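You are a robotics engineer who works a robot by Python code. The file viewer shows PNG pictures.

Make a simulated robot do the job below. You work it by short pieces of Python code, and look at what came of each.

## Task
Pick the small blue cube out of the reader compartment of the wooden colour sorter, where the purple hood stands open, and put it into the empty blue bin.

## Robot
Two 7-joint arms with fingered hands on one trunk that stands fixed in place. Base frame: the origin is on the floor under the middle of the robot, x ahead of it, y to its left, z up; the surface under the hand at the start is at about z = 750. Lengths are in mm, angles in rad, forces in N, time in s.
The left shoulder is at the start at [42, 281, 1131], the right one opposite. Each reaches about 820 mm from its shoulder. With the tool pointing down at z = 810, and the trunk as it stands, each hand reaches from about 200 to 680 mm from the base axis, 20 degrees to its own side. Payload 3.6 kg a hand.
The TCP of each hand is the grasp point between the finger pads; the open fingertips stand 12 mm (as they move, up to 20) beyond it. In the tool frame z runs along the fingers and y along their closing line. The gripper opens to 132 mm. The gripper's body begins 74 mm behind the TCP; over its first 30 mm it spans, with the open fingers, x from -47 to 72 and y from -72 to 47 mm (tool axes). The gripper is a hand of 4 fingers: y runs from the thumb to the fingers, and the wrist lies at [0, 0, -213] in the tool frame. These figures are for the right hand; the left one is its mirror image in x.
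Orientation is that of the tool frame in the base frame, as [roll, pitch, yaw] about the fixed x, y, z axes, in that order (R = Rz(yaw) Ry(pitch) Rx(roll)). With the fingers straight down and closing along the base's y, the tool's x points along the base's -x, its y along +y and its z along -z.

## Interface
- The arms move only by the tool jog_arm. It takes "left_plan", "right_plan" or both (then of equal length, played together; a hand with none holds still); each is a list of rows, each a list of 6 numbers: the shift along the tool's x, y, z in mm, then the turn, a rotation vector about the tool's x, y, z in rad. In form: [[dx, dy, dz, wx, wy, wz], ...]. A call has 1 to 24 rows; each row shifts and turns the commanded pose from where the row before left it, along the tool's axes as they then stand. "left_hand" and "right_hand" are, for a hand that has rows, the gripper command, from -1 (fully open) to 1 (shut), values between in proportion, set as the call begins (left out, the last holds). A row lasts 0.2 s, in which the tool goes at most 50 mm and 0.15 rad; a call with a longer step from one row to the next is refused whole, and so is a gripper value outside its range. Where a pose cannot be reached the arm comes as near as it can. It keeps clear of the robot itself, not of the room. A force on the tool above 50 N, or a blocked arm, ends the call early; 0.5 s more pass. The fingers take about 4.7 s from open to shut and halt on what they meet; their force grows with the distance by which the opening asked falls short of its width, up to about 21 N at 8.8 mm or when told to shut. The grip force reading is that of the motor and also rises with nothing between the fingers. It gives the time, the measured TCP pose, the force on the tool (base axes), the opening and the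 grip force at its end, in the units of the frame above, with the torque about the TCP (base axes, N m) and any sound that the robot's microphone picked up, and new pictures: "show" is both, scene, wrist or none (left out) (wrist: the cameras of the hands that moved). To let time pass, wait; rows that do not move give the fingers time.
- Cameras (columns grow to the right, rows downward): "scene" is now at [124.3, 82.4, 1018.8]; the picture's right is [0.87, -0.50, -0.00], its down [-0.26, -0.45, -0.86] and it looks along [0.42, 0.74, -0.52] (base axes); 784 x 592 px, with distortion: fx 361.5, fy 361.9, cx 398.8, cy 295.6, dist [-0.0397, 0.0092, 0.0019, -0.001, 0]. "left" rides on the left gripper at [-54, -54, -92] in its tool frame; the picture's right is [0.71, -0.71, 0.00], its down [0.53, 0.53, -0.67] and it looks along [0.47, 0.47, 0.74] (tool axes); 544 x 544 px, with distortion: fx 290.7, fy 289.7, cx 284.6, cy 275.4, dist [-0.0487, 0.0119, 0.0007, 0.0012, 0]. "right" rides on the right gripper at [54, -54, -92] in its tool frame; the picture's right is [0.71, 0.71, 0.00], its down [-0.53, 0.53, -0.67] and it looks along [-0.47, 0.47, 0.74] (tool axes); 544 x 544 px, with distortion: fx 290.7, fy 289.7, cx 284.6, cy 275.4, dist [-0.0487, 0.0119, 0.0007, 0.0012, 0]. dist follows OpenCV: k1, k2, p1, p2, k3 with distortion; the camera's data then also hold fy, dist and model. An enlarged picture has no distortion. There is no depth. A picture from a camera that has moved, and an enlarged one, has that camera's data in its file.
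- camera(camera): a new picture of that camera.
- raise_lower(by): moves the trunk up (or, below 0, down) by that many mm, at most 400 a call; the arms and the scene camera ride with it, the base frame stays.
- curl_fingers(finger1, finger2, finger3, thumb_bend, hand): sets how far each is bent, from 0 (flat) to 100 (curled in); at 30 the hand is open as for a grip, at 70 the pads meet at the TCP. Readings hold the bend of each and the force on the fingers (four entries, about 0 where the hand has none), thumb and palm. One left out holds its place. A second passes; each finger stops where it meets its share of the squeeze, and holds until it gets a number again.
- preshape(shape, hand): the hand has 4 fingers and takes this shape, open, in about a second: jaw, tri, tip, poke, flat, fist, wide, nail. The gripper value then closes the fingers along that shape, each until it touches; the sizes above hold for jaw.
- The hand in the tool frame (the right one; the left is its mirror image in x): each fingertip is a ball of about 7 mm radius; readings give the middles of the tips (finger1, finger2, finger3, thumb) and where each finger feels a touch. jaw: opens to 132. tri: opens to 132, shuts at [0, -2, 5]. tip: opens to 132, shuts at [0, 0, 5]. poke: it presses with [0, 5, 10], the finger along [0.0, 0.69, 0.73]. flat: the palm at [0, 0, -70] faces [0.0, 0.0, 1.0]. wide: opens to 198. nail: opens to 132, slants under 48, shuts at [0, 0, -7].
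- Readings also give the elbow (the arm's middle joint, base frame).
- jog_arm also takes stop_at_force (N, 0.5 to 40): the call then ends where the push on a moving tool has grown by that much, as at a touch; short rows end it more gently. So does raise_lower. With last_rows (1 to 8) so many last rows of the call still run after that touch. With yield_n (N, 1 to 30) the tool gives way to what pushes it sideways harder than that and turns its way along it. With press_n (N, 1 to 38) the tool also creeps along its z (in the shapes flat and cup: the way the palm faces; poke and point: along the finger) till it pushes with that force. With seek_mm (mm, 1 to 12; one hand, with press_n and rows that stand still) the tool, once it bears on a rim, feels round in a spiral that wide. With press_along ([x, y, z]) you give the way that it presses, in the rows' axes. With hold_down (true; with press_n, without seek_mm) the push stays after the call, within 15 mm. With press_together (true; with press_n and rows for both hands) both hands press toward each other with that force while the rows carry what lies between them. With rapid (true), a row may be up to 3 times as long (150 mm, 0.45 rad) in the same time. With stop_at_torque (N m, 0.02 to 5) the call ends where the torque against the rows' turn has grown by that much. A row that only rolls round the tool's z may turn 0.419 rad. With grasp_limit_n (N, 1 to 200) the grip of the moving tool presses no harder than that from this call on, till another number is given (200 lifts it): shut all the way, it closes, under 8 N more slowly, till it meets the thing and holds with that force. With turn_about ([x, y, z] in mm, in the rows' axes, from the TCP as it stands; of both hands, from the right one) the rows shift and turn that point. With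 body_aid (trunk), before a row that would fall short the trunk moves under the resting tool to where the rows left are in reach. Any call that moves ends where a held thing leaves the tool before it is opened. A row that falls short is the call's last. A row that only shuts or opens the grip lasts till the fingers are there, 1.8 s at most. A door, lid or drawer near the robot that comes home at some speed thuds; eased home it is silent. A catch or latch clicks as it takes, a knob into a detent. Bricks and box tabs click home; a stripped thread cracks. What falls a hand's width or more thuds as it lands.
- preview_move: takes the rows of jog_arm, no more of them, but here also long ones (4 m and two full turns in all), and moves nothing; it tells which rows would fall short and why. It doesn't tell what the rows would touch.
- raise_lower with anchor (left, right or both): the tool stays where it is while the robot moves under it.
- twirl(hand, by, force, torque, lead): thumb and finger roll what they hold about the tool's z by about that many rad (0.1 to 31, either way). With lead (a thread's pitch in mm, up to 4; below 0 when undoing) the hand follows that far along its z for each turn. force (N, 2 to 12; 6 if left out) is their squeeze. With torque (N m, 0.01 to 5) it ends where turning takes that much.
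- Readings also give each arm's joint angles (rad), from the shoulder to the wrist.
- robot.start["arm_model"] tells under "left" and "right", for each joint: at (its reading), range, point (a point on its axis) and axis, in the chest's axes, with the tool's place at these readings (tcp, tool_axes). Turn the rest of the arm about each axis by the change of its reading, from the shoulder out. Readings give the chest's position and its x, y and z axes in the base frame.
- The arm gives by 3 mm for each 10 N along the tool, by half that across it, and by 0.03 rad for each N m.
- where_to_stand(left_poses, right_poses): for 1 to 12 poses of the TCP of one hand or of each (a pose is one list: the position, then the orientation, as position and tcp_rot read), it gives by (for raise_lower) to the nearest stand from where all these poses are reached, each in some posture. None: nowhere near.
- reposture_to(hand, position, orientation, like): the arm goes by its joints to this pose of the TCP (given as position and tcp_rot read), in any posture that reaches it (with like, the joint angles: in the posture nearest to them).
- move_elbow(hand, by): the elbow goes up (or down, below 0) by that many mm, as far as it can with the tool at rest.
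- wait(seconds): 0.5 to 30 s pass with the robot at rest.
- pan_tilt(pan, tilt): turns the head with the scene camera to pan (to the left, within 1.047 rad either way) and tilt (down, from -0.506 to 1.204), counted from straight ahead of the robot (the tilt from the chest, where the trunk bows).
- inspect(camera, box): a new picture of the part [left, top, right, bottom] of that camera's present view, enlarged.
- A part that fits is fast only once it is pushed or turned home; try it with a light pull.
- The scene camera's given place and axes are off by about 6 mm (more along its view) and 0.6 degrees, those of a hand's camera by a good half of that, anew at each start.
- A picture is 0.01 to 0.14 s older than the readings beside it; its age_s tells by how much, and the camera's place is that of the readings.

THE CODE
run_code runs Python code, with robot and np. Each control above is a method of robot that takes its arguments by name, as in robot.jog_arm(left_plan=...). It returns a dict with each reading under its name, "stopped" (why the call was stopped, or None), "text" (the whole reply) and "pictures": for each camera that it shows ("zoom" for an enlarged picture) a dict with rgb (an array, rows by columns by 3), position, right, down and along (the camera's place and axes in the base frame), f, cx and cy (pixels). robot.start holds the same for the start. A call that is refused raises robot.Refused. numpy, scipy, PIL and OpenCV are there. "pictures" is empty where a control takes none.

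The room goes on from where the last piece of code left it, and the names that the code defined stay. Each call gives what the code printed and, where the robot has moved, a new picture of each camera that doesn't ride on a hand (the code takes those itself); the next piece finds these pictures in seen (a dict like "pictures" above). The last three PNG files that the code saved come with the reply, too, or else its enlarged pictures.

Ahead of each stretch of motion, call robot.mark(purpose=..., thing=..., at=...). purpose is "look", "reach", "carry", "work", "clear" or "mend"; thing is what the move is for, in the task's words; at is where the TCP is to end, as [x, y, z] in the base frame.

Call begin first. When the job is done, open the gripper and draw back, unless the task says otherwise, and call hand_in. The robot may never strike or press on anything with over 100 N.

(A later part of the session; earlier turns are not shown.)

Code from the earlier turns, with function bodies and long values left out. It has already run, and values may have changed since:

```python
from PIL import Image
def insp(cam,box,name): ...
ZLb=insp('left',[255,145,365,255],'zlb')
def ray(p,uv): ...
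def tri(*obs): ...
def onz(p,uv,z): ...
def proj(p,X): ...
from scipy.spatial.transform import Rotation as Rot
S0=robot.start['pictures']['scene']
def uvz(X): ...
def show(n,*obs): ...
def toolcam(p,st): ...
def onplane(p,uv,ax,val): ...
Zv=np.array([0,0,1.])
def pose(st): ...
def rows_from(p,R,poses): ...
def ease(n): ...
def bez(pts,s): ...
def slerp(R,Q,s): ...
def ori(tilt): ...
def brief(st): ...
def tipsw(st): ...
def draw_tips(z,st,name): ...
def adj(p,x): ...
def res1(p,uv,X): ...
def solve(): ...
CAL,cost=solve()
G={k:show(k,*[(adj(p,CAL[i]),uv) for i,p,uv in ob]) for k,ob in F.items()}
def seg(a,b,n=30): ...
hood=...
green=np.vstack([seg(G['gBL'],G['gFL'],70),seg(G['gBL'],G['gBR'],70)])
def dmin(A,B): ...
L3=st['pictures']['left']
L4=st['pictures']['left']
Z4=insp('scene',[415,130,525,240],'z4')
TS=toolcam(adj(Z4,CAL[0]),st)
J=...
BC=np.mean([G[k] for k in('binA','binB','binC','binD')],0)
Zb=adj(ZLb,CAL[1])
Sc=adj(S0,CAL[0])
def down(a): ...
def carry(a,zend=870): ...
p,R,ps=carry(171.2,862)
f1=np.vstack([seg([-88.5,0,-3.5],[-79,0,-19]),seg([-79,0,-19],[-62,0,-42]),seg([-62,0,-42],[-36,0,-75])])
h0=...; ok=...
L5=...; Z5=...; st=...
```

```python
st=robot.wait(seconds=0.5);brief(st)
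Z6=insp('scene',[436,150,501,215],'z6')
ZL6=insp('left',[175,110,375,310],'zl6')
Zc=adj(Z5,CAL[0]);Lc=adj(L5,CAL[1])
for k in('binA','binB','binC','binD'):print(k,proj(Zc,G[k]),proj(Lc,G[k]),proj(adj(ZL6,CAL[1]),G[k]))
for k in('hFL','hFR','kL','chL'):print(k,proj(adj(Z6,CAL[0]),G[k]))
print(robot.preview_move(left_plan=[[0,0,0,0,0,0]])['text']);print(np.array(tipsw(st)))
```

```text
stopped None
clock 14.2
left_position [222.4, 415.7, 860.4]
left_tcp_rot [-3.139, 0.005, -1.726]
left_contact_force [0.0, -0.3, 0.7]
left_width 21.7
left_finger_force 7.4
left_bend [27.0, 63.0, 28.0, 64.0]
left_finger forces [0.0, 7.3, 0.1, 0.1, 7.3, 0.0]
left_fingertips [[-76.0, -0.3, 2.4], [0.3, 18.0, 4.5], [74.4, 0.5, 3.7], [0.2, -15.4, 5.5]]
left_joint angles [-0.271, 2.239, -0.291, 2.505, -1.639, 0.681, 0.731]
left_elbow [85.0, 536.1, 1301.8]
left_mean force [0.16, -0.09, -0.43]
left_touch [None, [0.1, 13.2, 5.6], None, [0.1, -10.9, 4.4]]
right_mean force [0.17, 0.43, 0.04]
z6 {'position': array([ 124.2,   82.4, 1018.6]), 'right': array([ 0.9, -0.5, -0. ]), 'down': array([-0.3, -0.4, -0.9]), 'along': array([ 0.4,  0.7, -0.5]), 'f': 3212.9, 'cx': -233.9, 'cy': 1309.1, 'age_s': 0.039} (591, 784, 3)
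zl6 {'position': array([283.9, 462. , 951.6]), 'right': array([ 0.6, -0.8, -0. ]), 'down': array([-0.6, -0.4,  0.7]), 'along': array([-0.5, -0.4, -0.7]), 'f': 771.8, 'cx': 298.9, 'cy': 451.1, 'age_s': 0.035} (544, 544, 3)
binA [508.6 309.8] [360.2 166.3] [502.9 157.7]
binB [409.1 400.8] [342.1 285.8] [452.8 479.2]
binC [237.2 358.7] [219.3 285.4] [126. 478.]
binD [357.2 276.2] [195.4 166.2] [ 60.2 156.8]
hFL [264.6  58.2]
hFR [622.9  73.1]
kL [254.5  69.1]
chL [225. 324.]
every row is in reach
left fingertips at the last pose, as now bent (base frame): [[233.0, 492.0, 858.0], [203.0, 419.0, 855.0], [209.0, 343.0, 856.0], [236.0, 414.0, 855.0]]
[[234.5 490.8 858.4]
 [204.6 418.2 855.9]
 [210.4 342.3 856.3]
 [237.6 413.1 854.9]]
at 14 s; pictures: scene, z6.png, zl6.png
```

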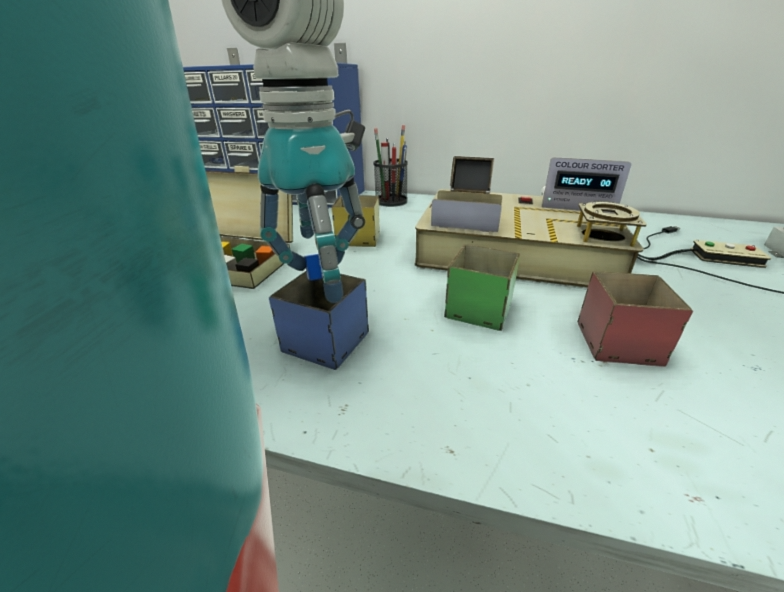

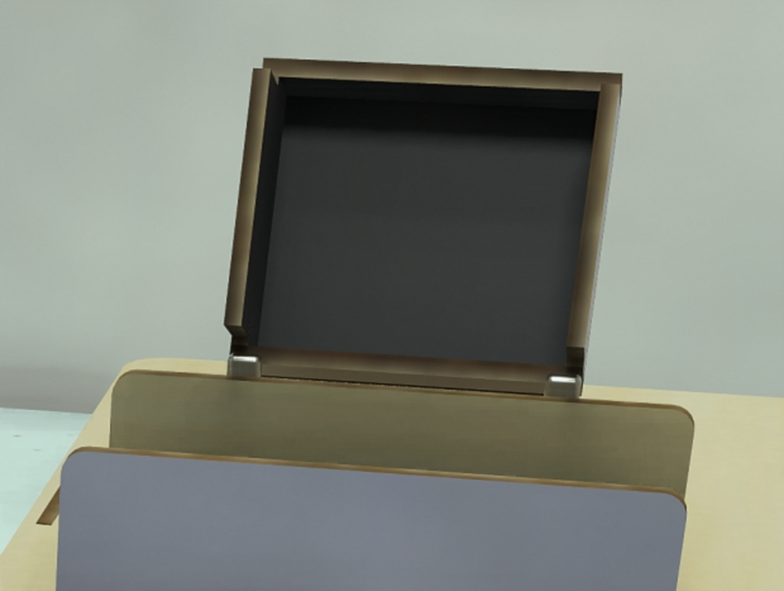

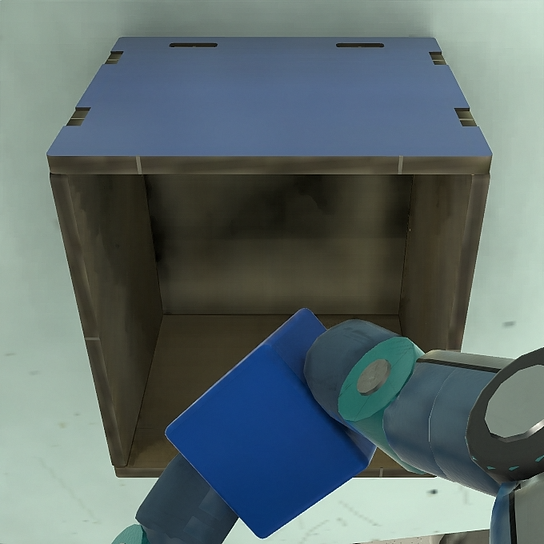

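```python
Lc=adj(ZL6,CAL[1]);p,R=pose(st)
for z in (823,824.7,826):
    cs=np.array([onz(Lc,q,z) for q in [(492,156),(441,478),(114,477),(46,155)]])
    print(z,cs.mean(0),R.T@(cs.mean(0)-p),np.linalg.norm(cs-np.roll(cs,1,0),axis=1),[R.T@(c-p) for c in cs])
TS=toolcam(adj(Z5,CAL[0]),st)
print({n:onplane(TS,q,0,8) for n,q in dict(f2m=(236,183),f2d=(285,248),thm=(487,150),thd=(443,214)).items()})
print(R.T@(BC-p))
```

```text
823 [217.5 416.6 823. ] [ 0.   5.1 37.4] [75.1 75.1 76.2 74.8] [array([  0.3, -47.9,  37.5]), array([53.6,  5. , 37.1]), array([-0.8, 58.3, 37.3]), array([-53.1,   4.9,  37.7])]
824.7 [218.5 417.3 824.7] [-0.8  4.2 35.7] [74.1 74.1 75.2 73.8] [array([ -0.5, -48. ,  35.8]), array([52.2,  4.1, 35.4]), array([-1.5, 56.7, 35.6]), array([-53.2,   4. ,  36. ])]
826 [219.2 417.7 826. ] [-1.3  3.6 34.4] [73.3 73.3 74.4 73.1] [array([ -1. , -48.1,  34.5]), array([51. ,  3.5, 34.1]), array([-2.1, 55.6, 34.3]), array([-53.2,   3.4,  34.7])]
{'f2m': array([  8. ,  43.6, -34.1]), 'f2d': array([ 8. , 31.9, -8.3]), 'thm': array([  8. , -42.7, -34.1]), 'thd': array([  8. , -24.7, -12.2])}
[ 1.1  2.8 35.7]
at 14 s; pictures: none, as the robot has not moved
```

```python
robot.mark(purpose='carry',thing='small blue cube',at=[220.5,416,814.5])
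plan=[[0,0.5,4,0,0,0],[0,0.5,5,0,0,0],[0,0.4,5,0,0,0]]+[[0,0,5,0,0,0]]*5+[[0,0,4,0,0,0],[0,0,3,0,0,0]]
st=robot.jog_arm(left_plan=plan,stop_at_force=4,show='wrist');brief(st)
L7=st['pictures']['left'];Image.fromarray(L7['rgb']).save('l7.png')
Z7=insp('scene',[245,230,400,375],'z7')
```

```text
stopped None
clock 16.8
left_position [218.9, 416.3, 814.1]
left_tcp_rot [-3.139, 0.005, -1.727]
left_contact_force [-0.5, -0.1, -0.2]
left_width 21.7
left_finger_force 7.7
left_bend [27.0, 63.0, 28.0, 64.0]
left_finger forces [0.0, 7.3, 0.0, 0.0, 7.4, 0.0]
left_fingertips [[-76.0, -0.3, 2.4], [0.3, 18.0, 4.5], [74.4, 0.5, 3.7], [0.2, -15.4, 5.5]]
left_joint angles [-0.815, 2.159, 0.124, 2.426, -1.88, 0.688, 0.89]
left_elbow [102.9, 553.4, 1259.0]
left_touch [None, [-0.1, 14.0, 5.2], None, [0.0, -11.4, 5.3]]
left joints allow a turn about the tool's z of [4.189, -2.094]
z7 {'position': array([ 124.2,   82.4, 1019.4]), 'right': array([ 0.9, -0.5, -0. ]), 'down': array([-0.3, -0.4, -0.9]), 'along': array([ 0.4,  0.7, -0.5]), 'f': 1465.3, 'cx': 703.6, 'cy': 268.2, 'age_s': 0.033} (591, 784, 3)
at 17 s; pictures: scene, l7.png, z7.png
```

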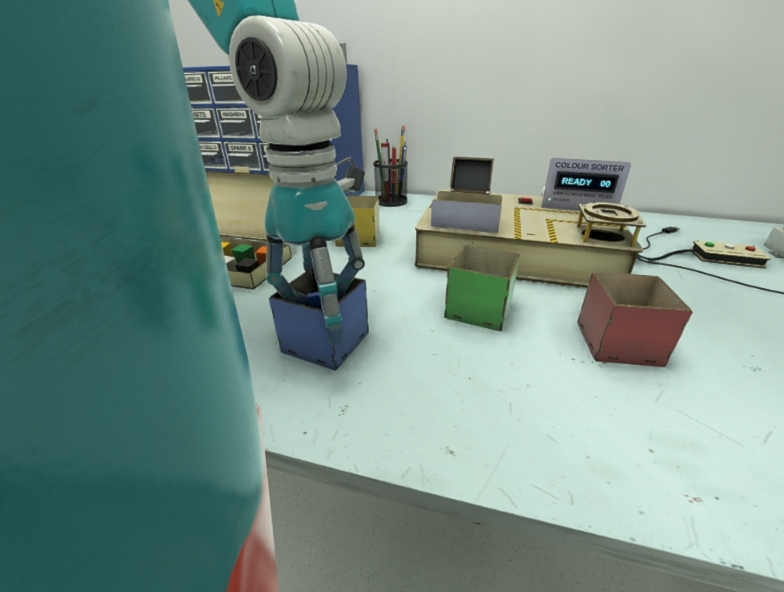

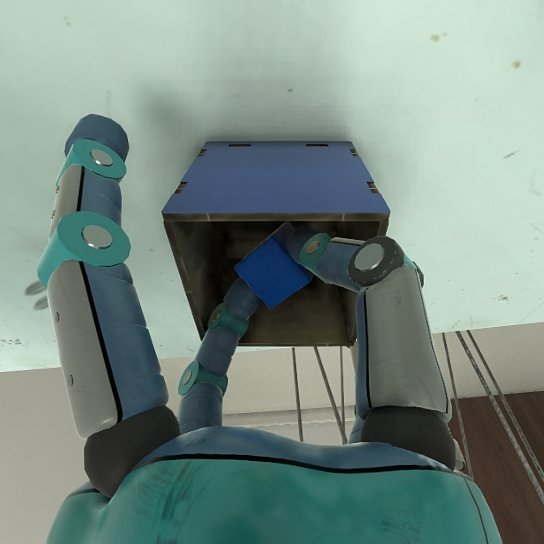

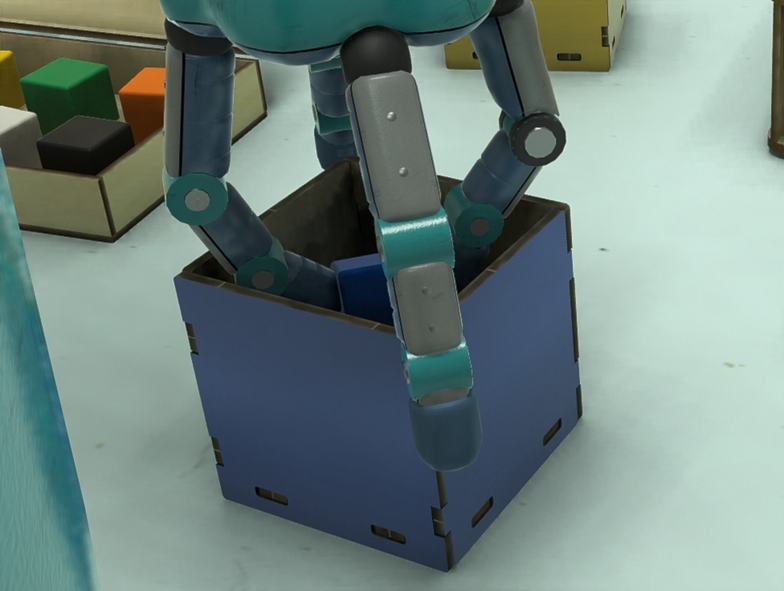

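```python
robot.mark(purpose='clear',thing='small blue cube',at=[219,416,814])
st=robot.jog_arm(left_plan=[[0,0,0,0,0,0]],left_hand=0.55,show='wrist');print(st['text'][:1100])
L8=st['pictures']['left'];Image.fromarray(L8['rgb']).save('l8.png')
Z8=insp('scene',[245,230,400,375],'z8')
```

```text
clock: 18.1
left_position: [218.8, 416.2, 814.1]
left_tcp_rot: [-3.139, 0.005, -1.727]
left_contact_force: [-0.7, 0.5, -0.9]
left_mean force: [-0.25, -0.13, 0.05]
left_ft_torque: [0.01, 0.0, 0.0]
left_width: 30.6
left_finger_force: 0.0
left_shape: tip
left_bend: [10.0, 61.0, 10.0, 60.0]
left_finger forces: [0.1, 0.1, 0.0, 0.1, 0.1, 0.0]
left_fingertips: [[-92.0, -0.1, -5.8], [-0.4, 21.7, 5.1], [93.3, -0.4, -6.9], [1.3, -20.5, 5.0]]
left_joint angles: [-0.813, 2.157, 0.124, 2.426, -1.88, 0.688, 0.89]
left_elbow: [102.9, 553.4, 1259.0]
right_position: [416.0, 50.3, 1030.9]
right_tcp_rot: [-3.141, -0.003, -3.14]
right_contact_force: [-0.4, -0.3, -0.5]
right_mean force: [-0.06, 0.11, 0.07]
right_ft_torque: [-0.01, 0.01, 0.01]
right_width: 131.9
right_finger_force: 0.0
right_shape: jaw
right_bend: [30.0, 30.0, 30.0, 30.0]
right_finger forces: [0.0, 0.2, 0.0, 0.1, 0.0, 0.0]
right_fingertips: [[72.5, -0.1, 4.5], [0.1, 72.4, 4.2], [-72.0, -0.4, 5.8], [0.0, -73.0, 4.9]]
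right_joint angles: [1.682, 0.253, -1.018, 1.377, 1.58, -1.827, -0.108]
right_elbow: [355.0, -222.6, 1171.4]
left joints all
z8 {'position': array([ 124.2,   82.4, 1019.4]), 'right': array([ 0.9, -0.5, -0. ]), 'down': array([-0.3, -0.4, -0.9]), 'along': array([ 0.4,  0.7, -0.5]), 'f': 1465.3, 'cx': 703.6, 'cy': 268.2, 'age_s': 0.039} (591, 784, 3)
at 18 s; pictures: scene, l8.png, z8.png
```

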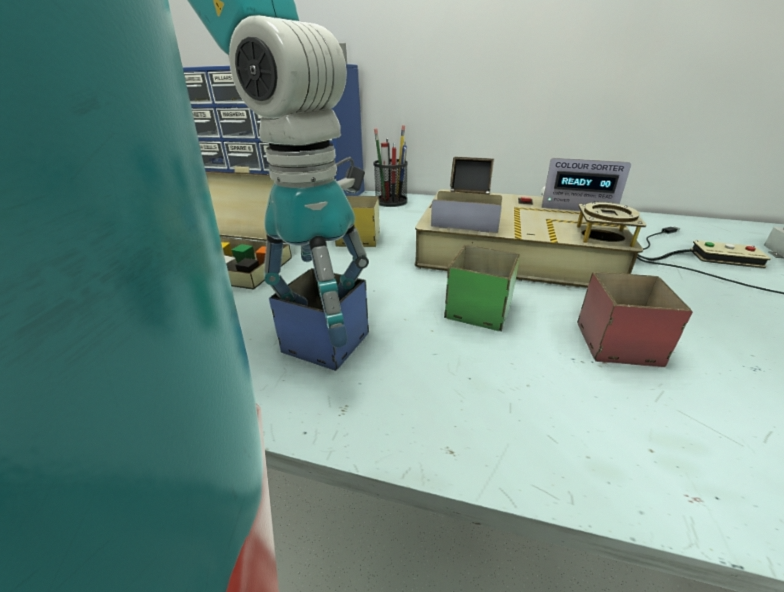

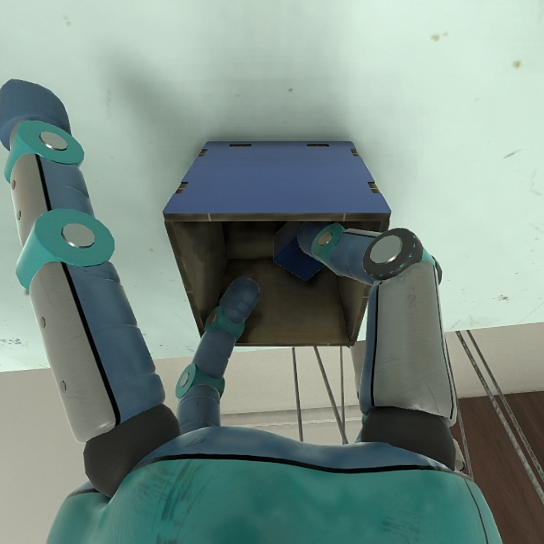

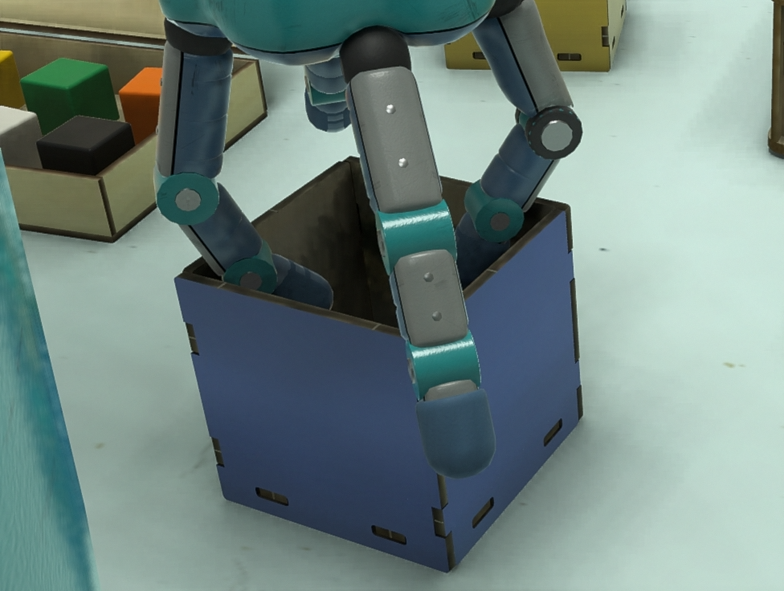

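```python
p,R=pose(st);p1=p+[0,0,36];E=np.array([285,405,985.])
up=[[0,0,-8,0,0,0],[0,0,-14,0,0,0],[0,0,-14,0,0,0]]
n=10
away=rows_from(p1,R,[(bez([p1,p1+[15,0,60],E],s_),R) for s_ in 0.5*ease(n)+0.5*np.arange(1,n+1)/n])
pv=robot.preview_move(left_plan=up+away)['text'];print(pv)
if 'every row is in reach' in pv:
    robot.mark(purpose='clear',thing='blue bin',at=[float(x) for x in E])
    st=robot.jog_arm(left_plan=up)
    if st['stopped'] is None:
        st=robot.jog_arm(left_plan=away,left_hand=-1)
    brief(st)
    L9=robot.camera(camera='left')['pictures']['left'];Image.fromarray(L9['rgb']).save('l9.png')
    u=proj(adj(L9,CAL[1]),BC-[0,0,30]);Z9=insp('left',[int(u[0]-70),int(u[1]-70),int(u[0]+70),int(u[1]+70)],'z9')
```

```text
every row is in reach
left fingertips at the last pose, as now bent (base frame): [[300.0, 497.0, 991.0], [264.0, 409.0, 980.0], [271.0, 314.0, 992.0], [306.0, 403.0, 980.0]]
stopped None
clock 21.7
left_position [285.9, 403.8, 985.2]
left_tcp_rot [-3.139, 0.005, -1.726]
left_contact_force [-0.2, 1.0, -0.2]
left_width 131.7
left_finger_force 0.0
left_bend [5.0, 30.0, 5.0, 30.0]
left_finger forces [0.0, 0.0, 0.0, 0.1, 0.0, 0.0]
left_fingertips [[-96.2, 1.2, -8.5], [-0.3, 73.8, 4.9], [96.6, -0.1, -8.7], [-0.5, -72.5, 5.0]]
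left_joint angles [0.103, 2.316, -0.171, 2.332, -1.031, 1.03, 0.393]
left_elbow [51.7, 518.0, 1333.6]
left joints allow a turn about the tool's z of [3.491, -2.793]
z9 {'position': array([ 345.8,  449.4, 1076.8]), 'right': array([ 0.6, -0.8, -0. ]), 'down': array([-0.6, -0.4,  0.7]), 'along': array([-0.5, -0.4, -0.7]), 'f': 1095.4, 'cx': 460.2, 'cy': 621.0, 'age_s': 0.023} (544, 544, 3)
at 22 s; pictures: scene, l9.png, z9.png
```

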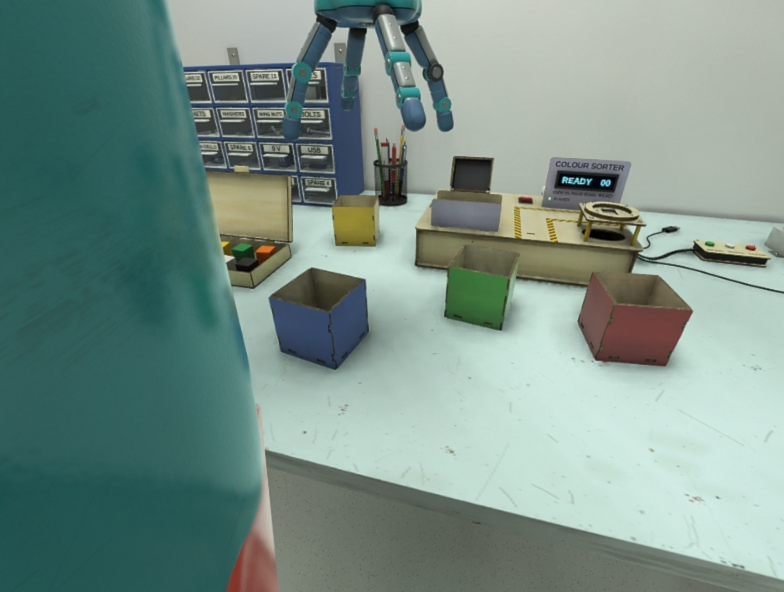

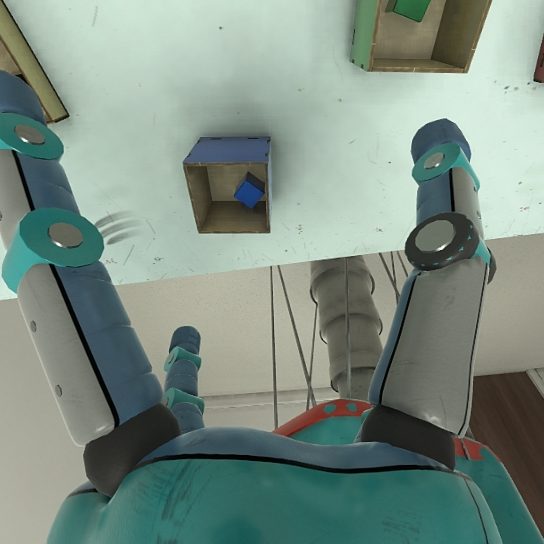

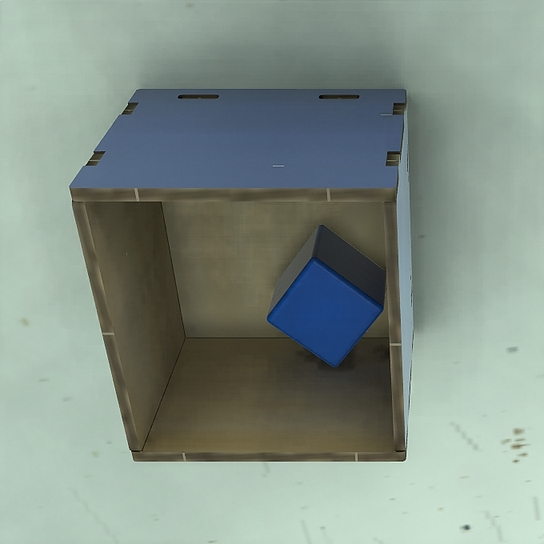

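Request:
hand_in()

```text
Handed in.
```

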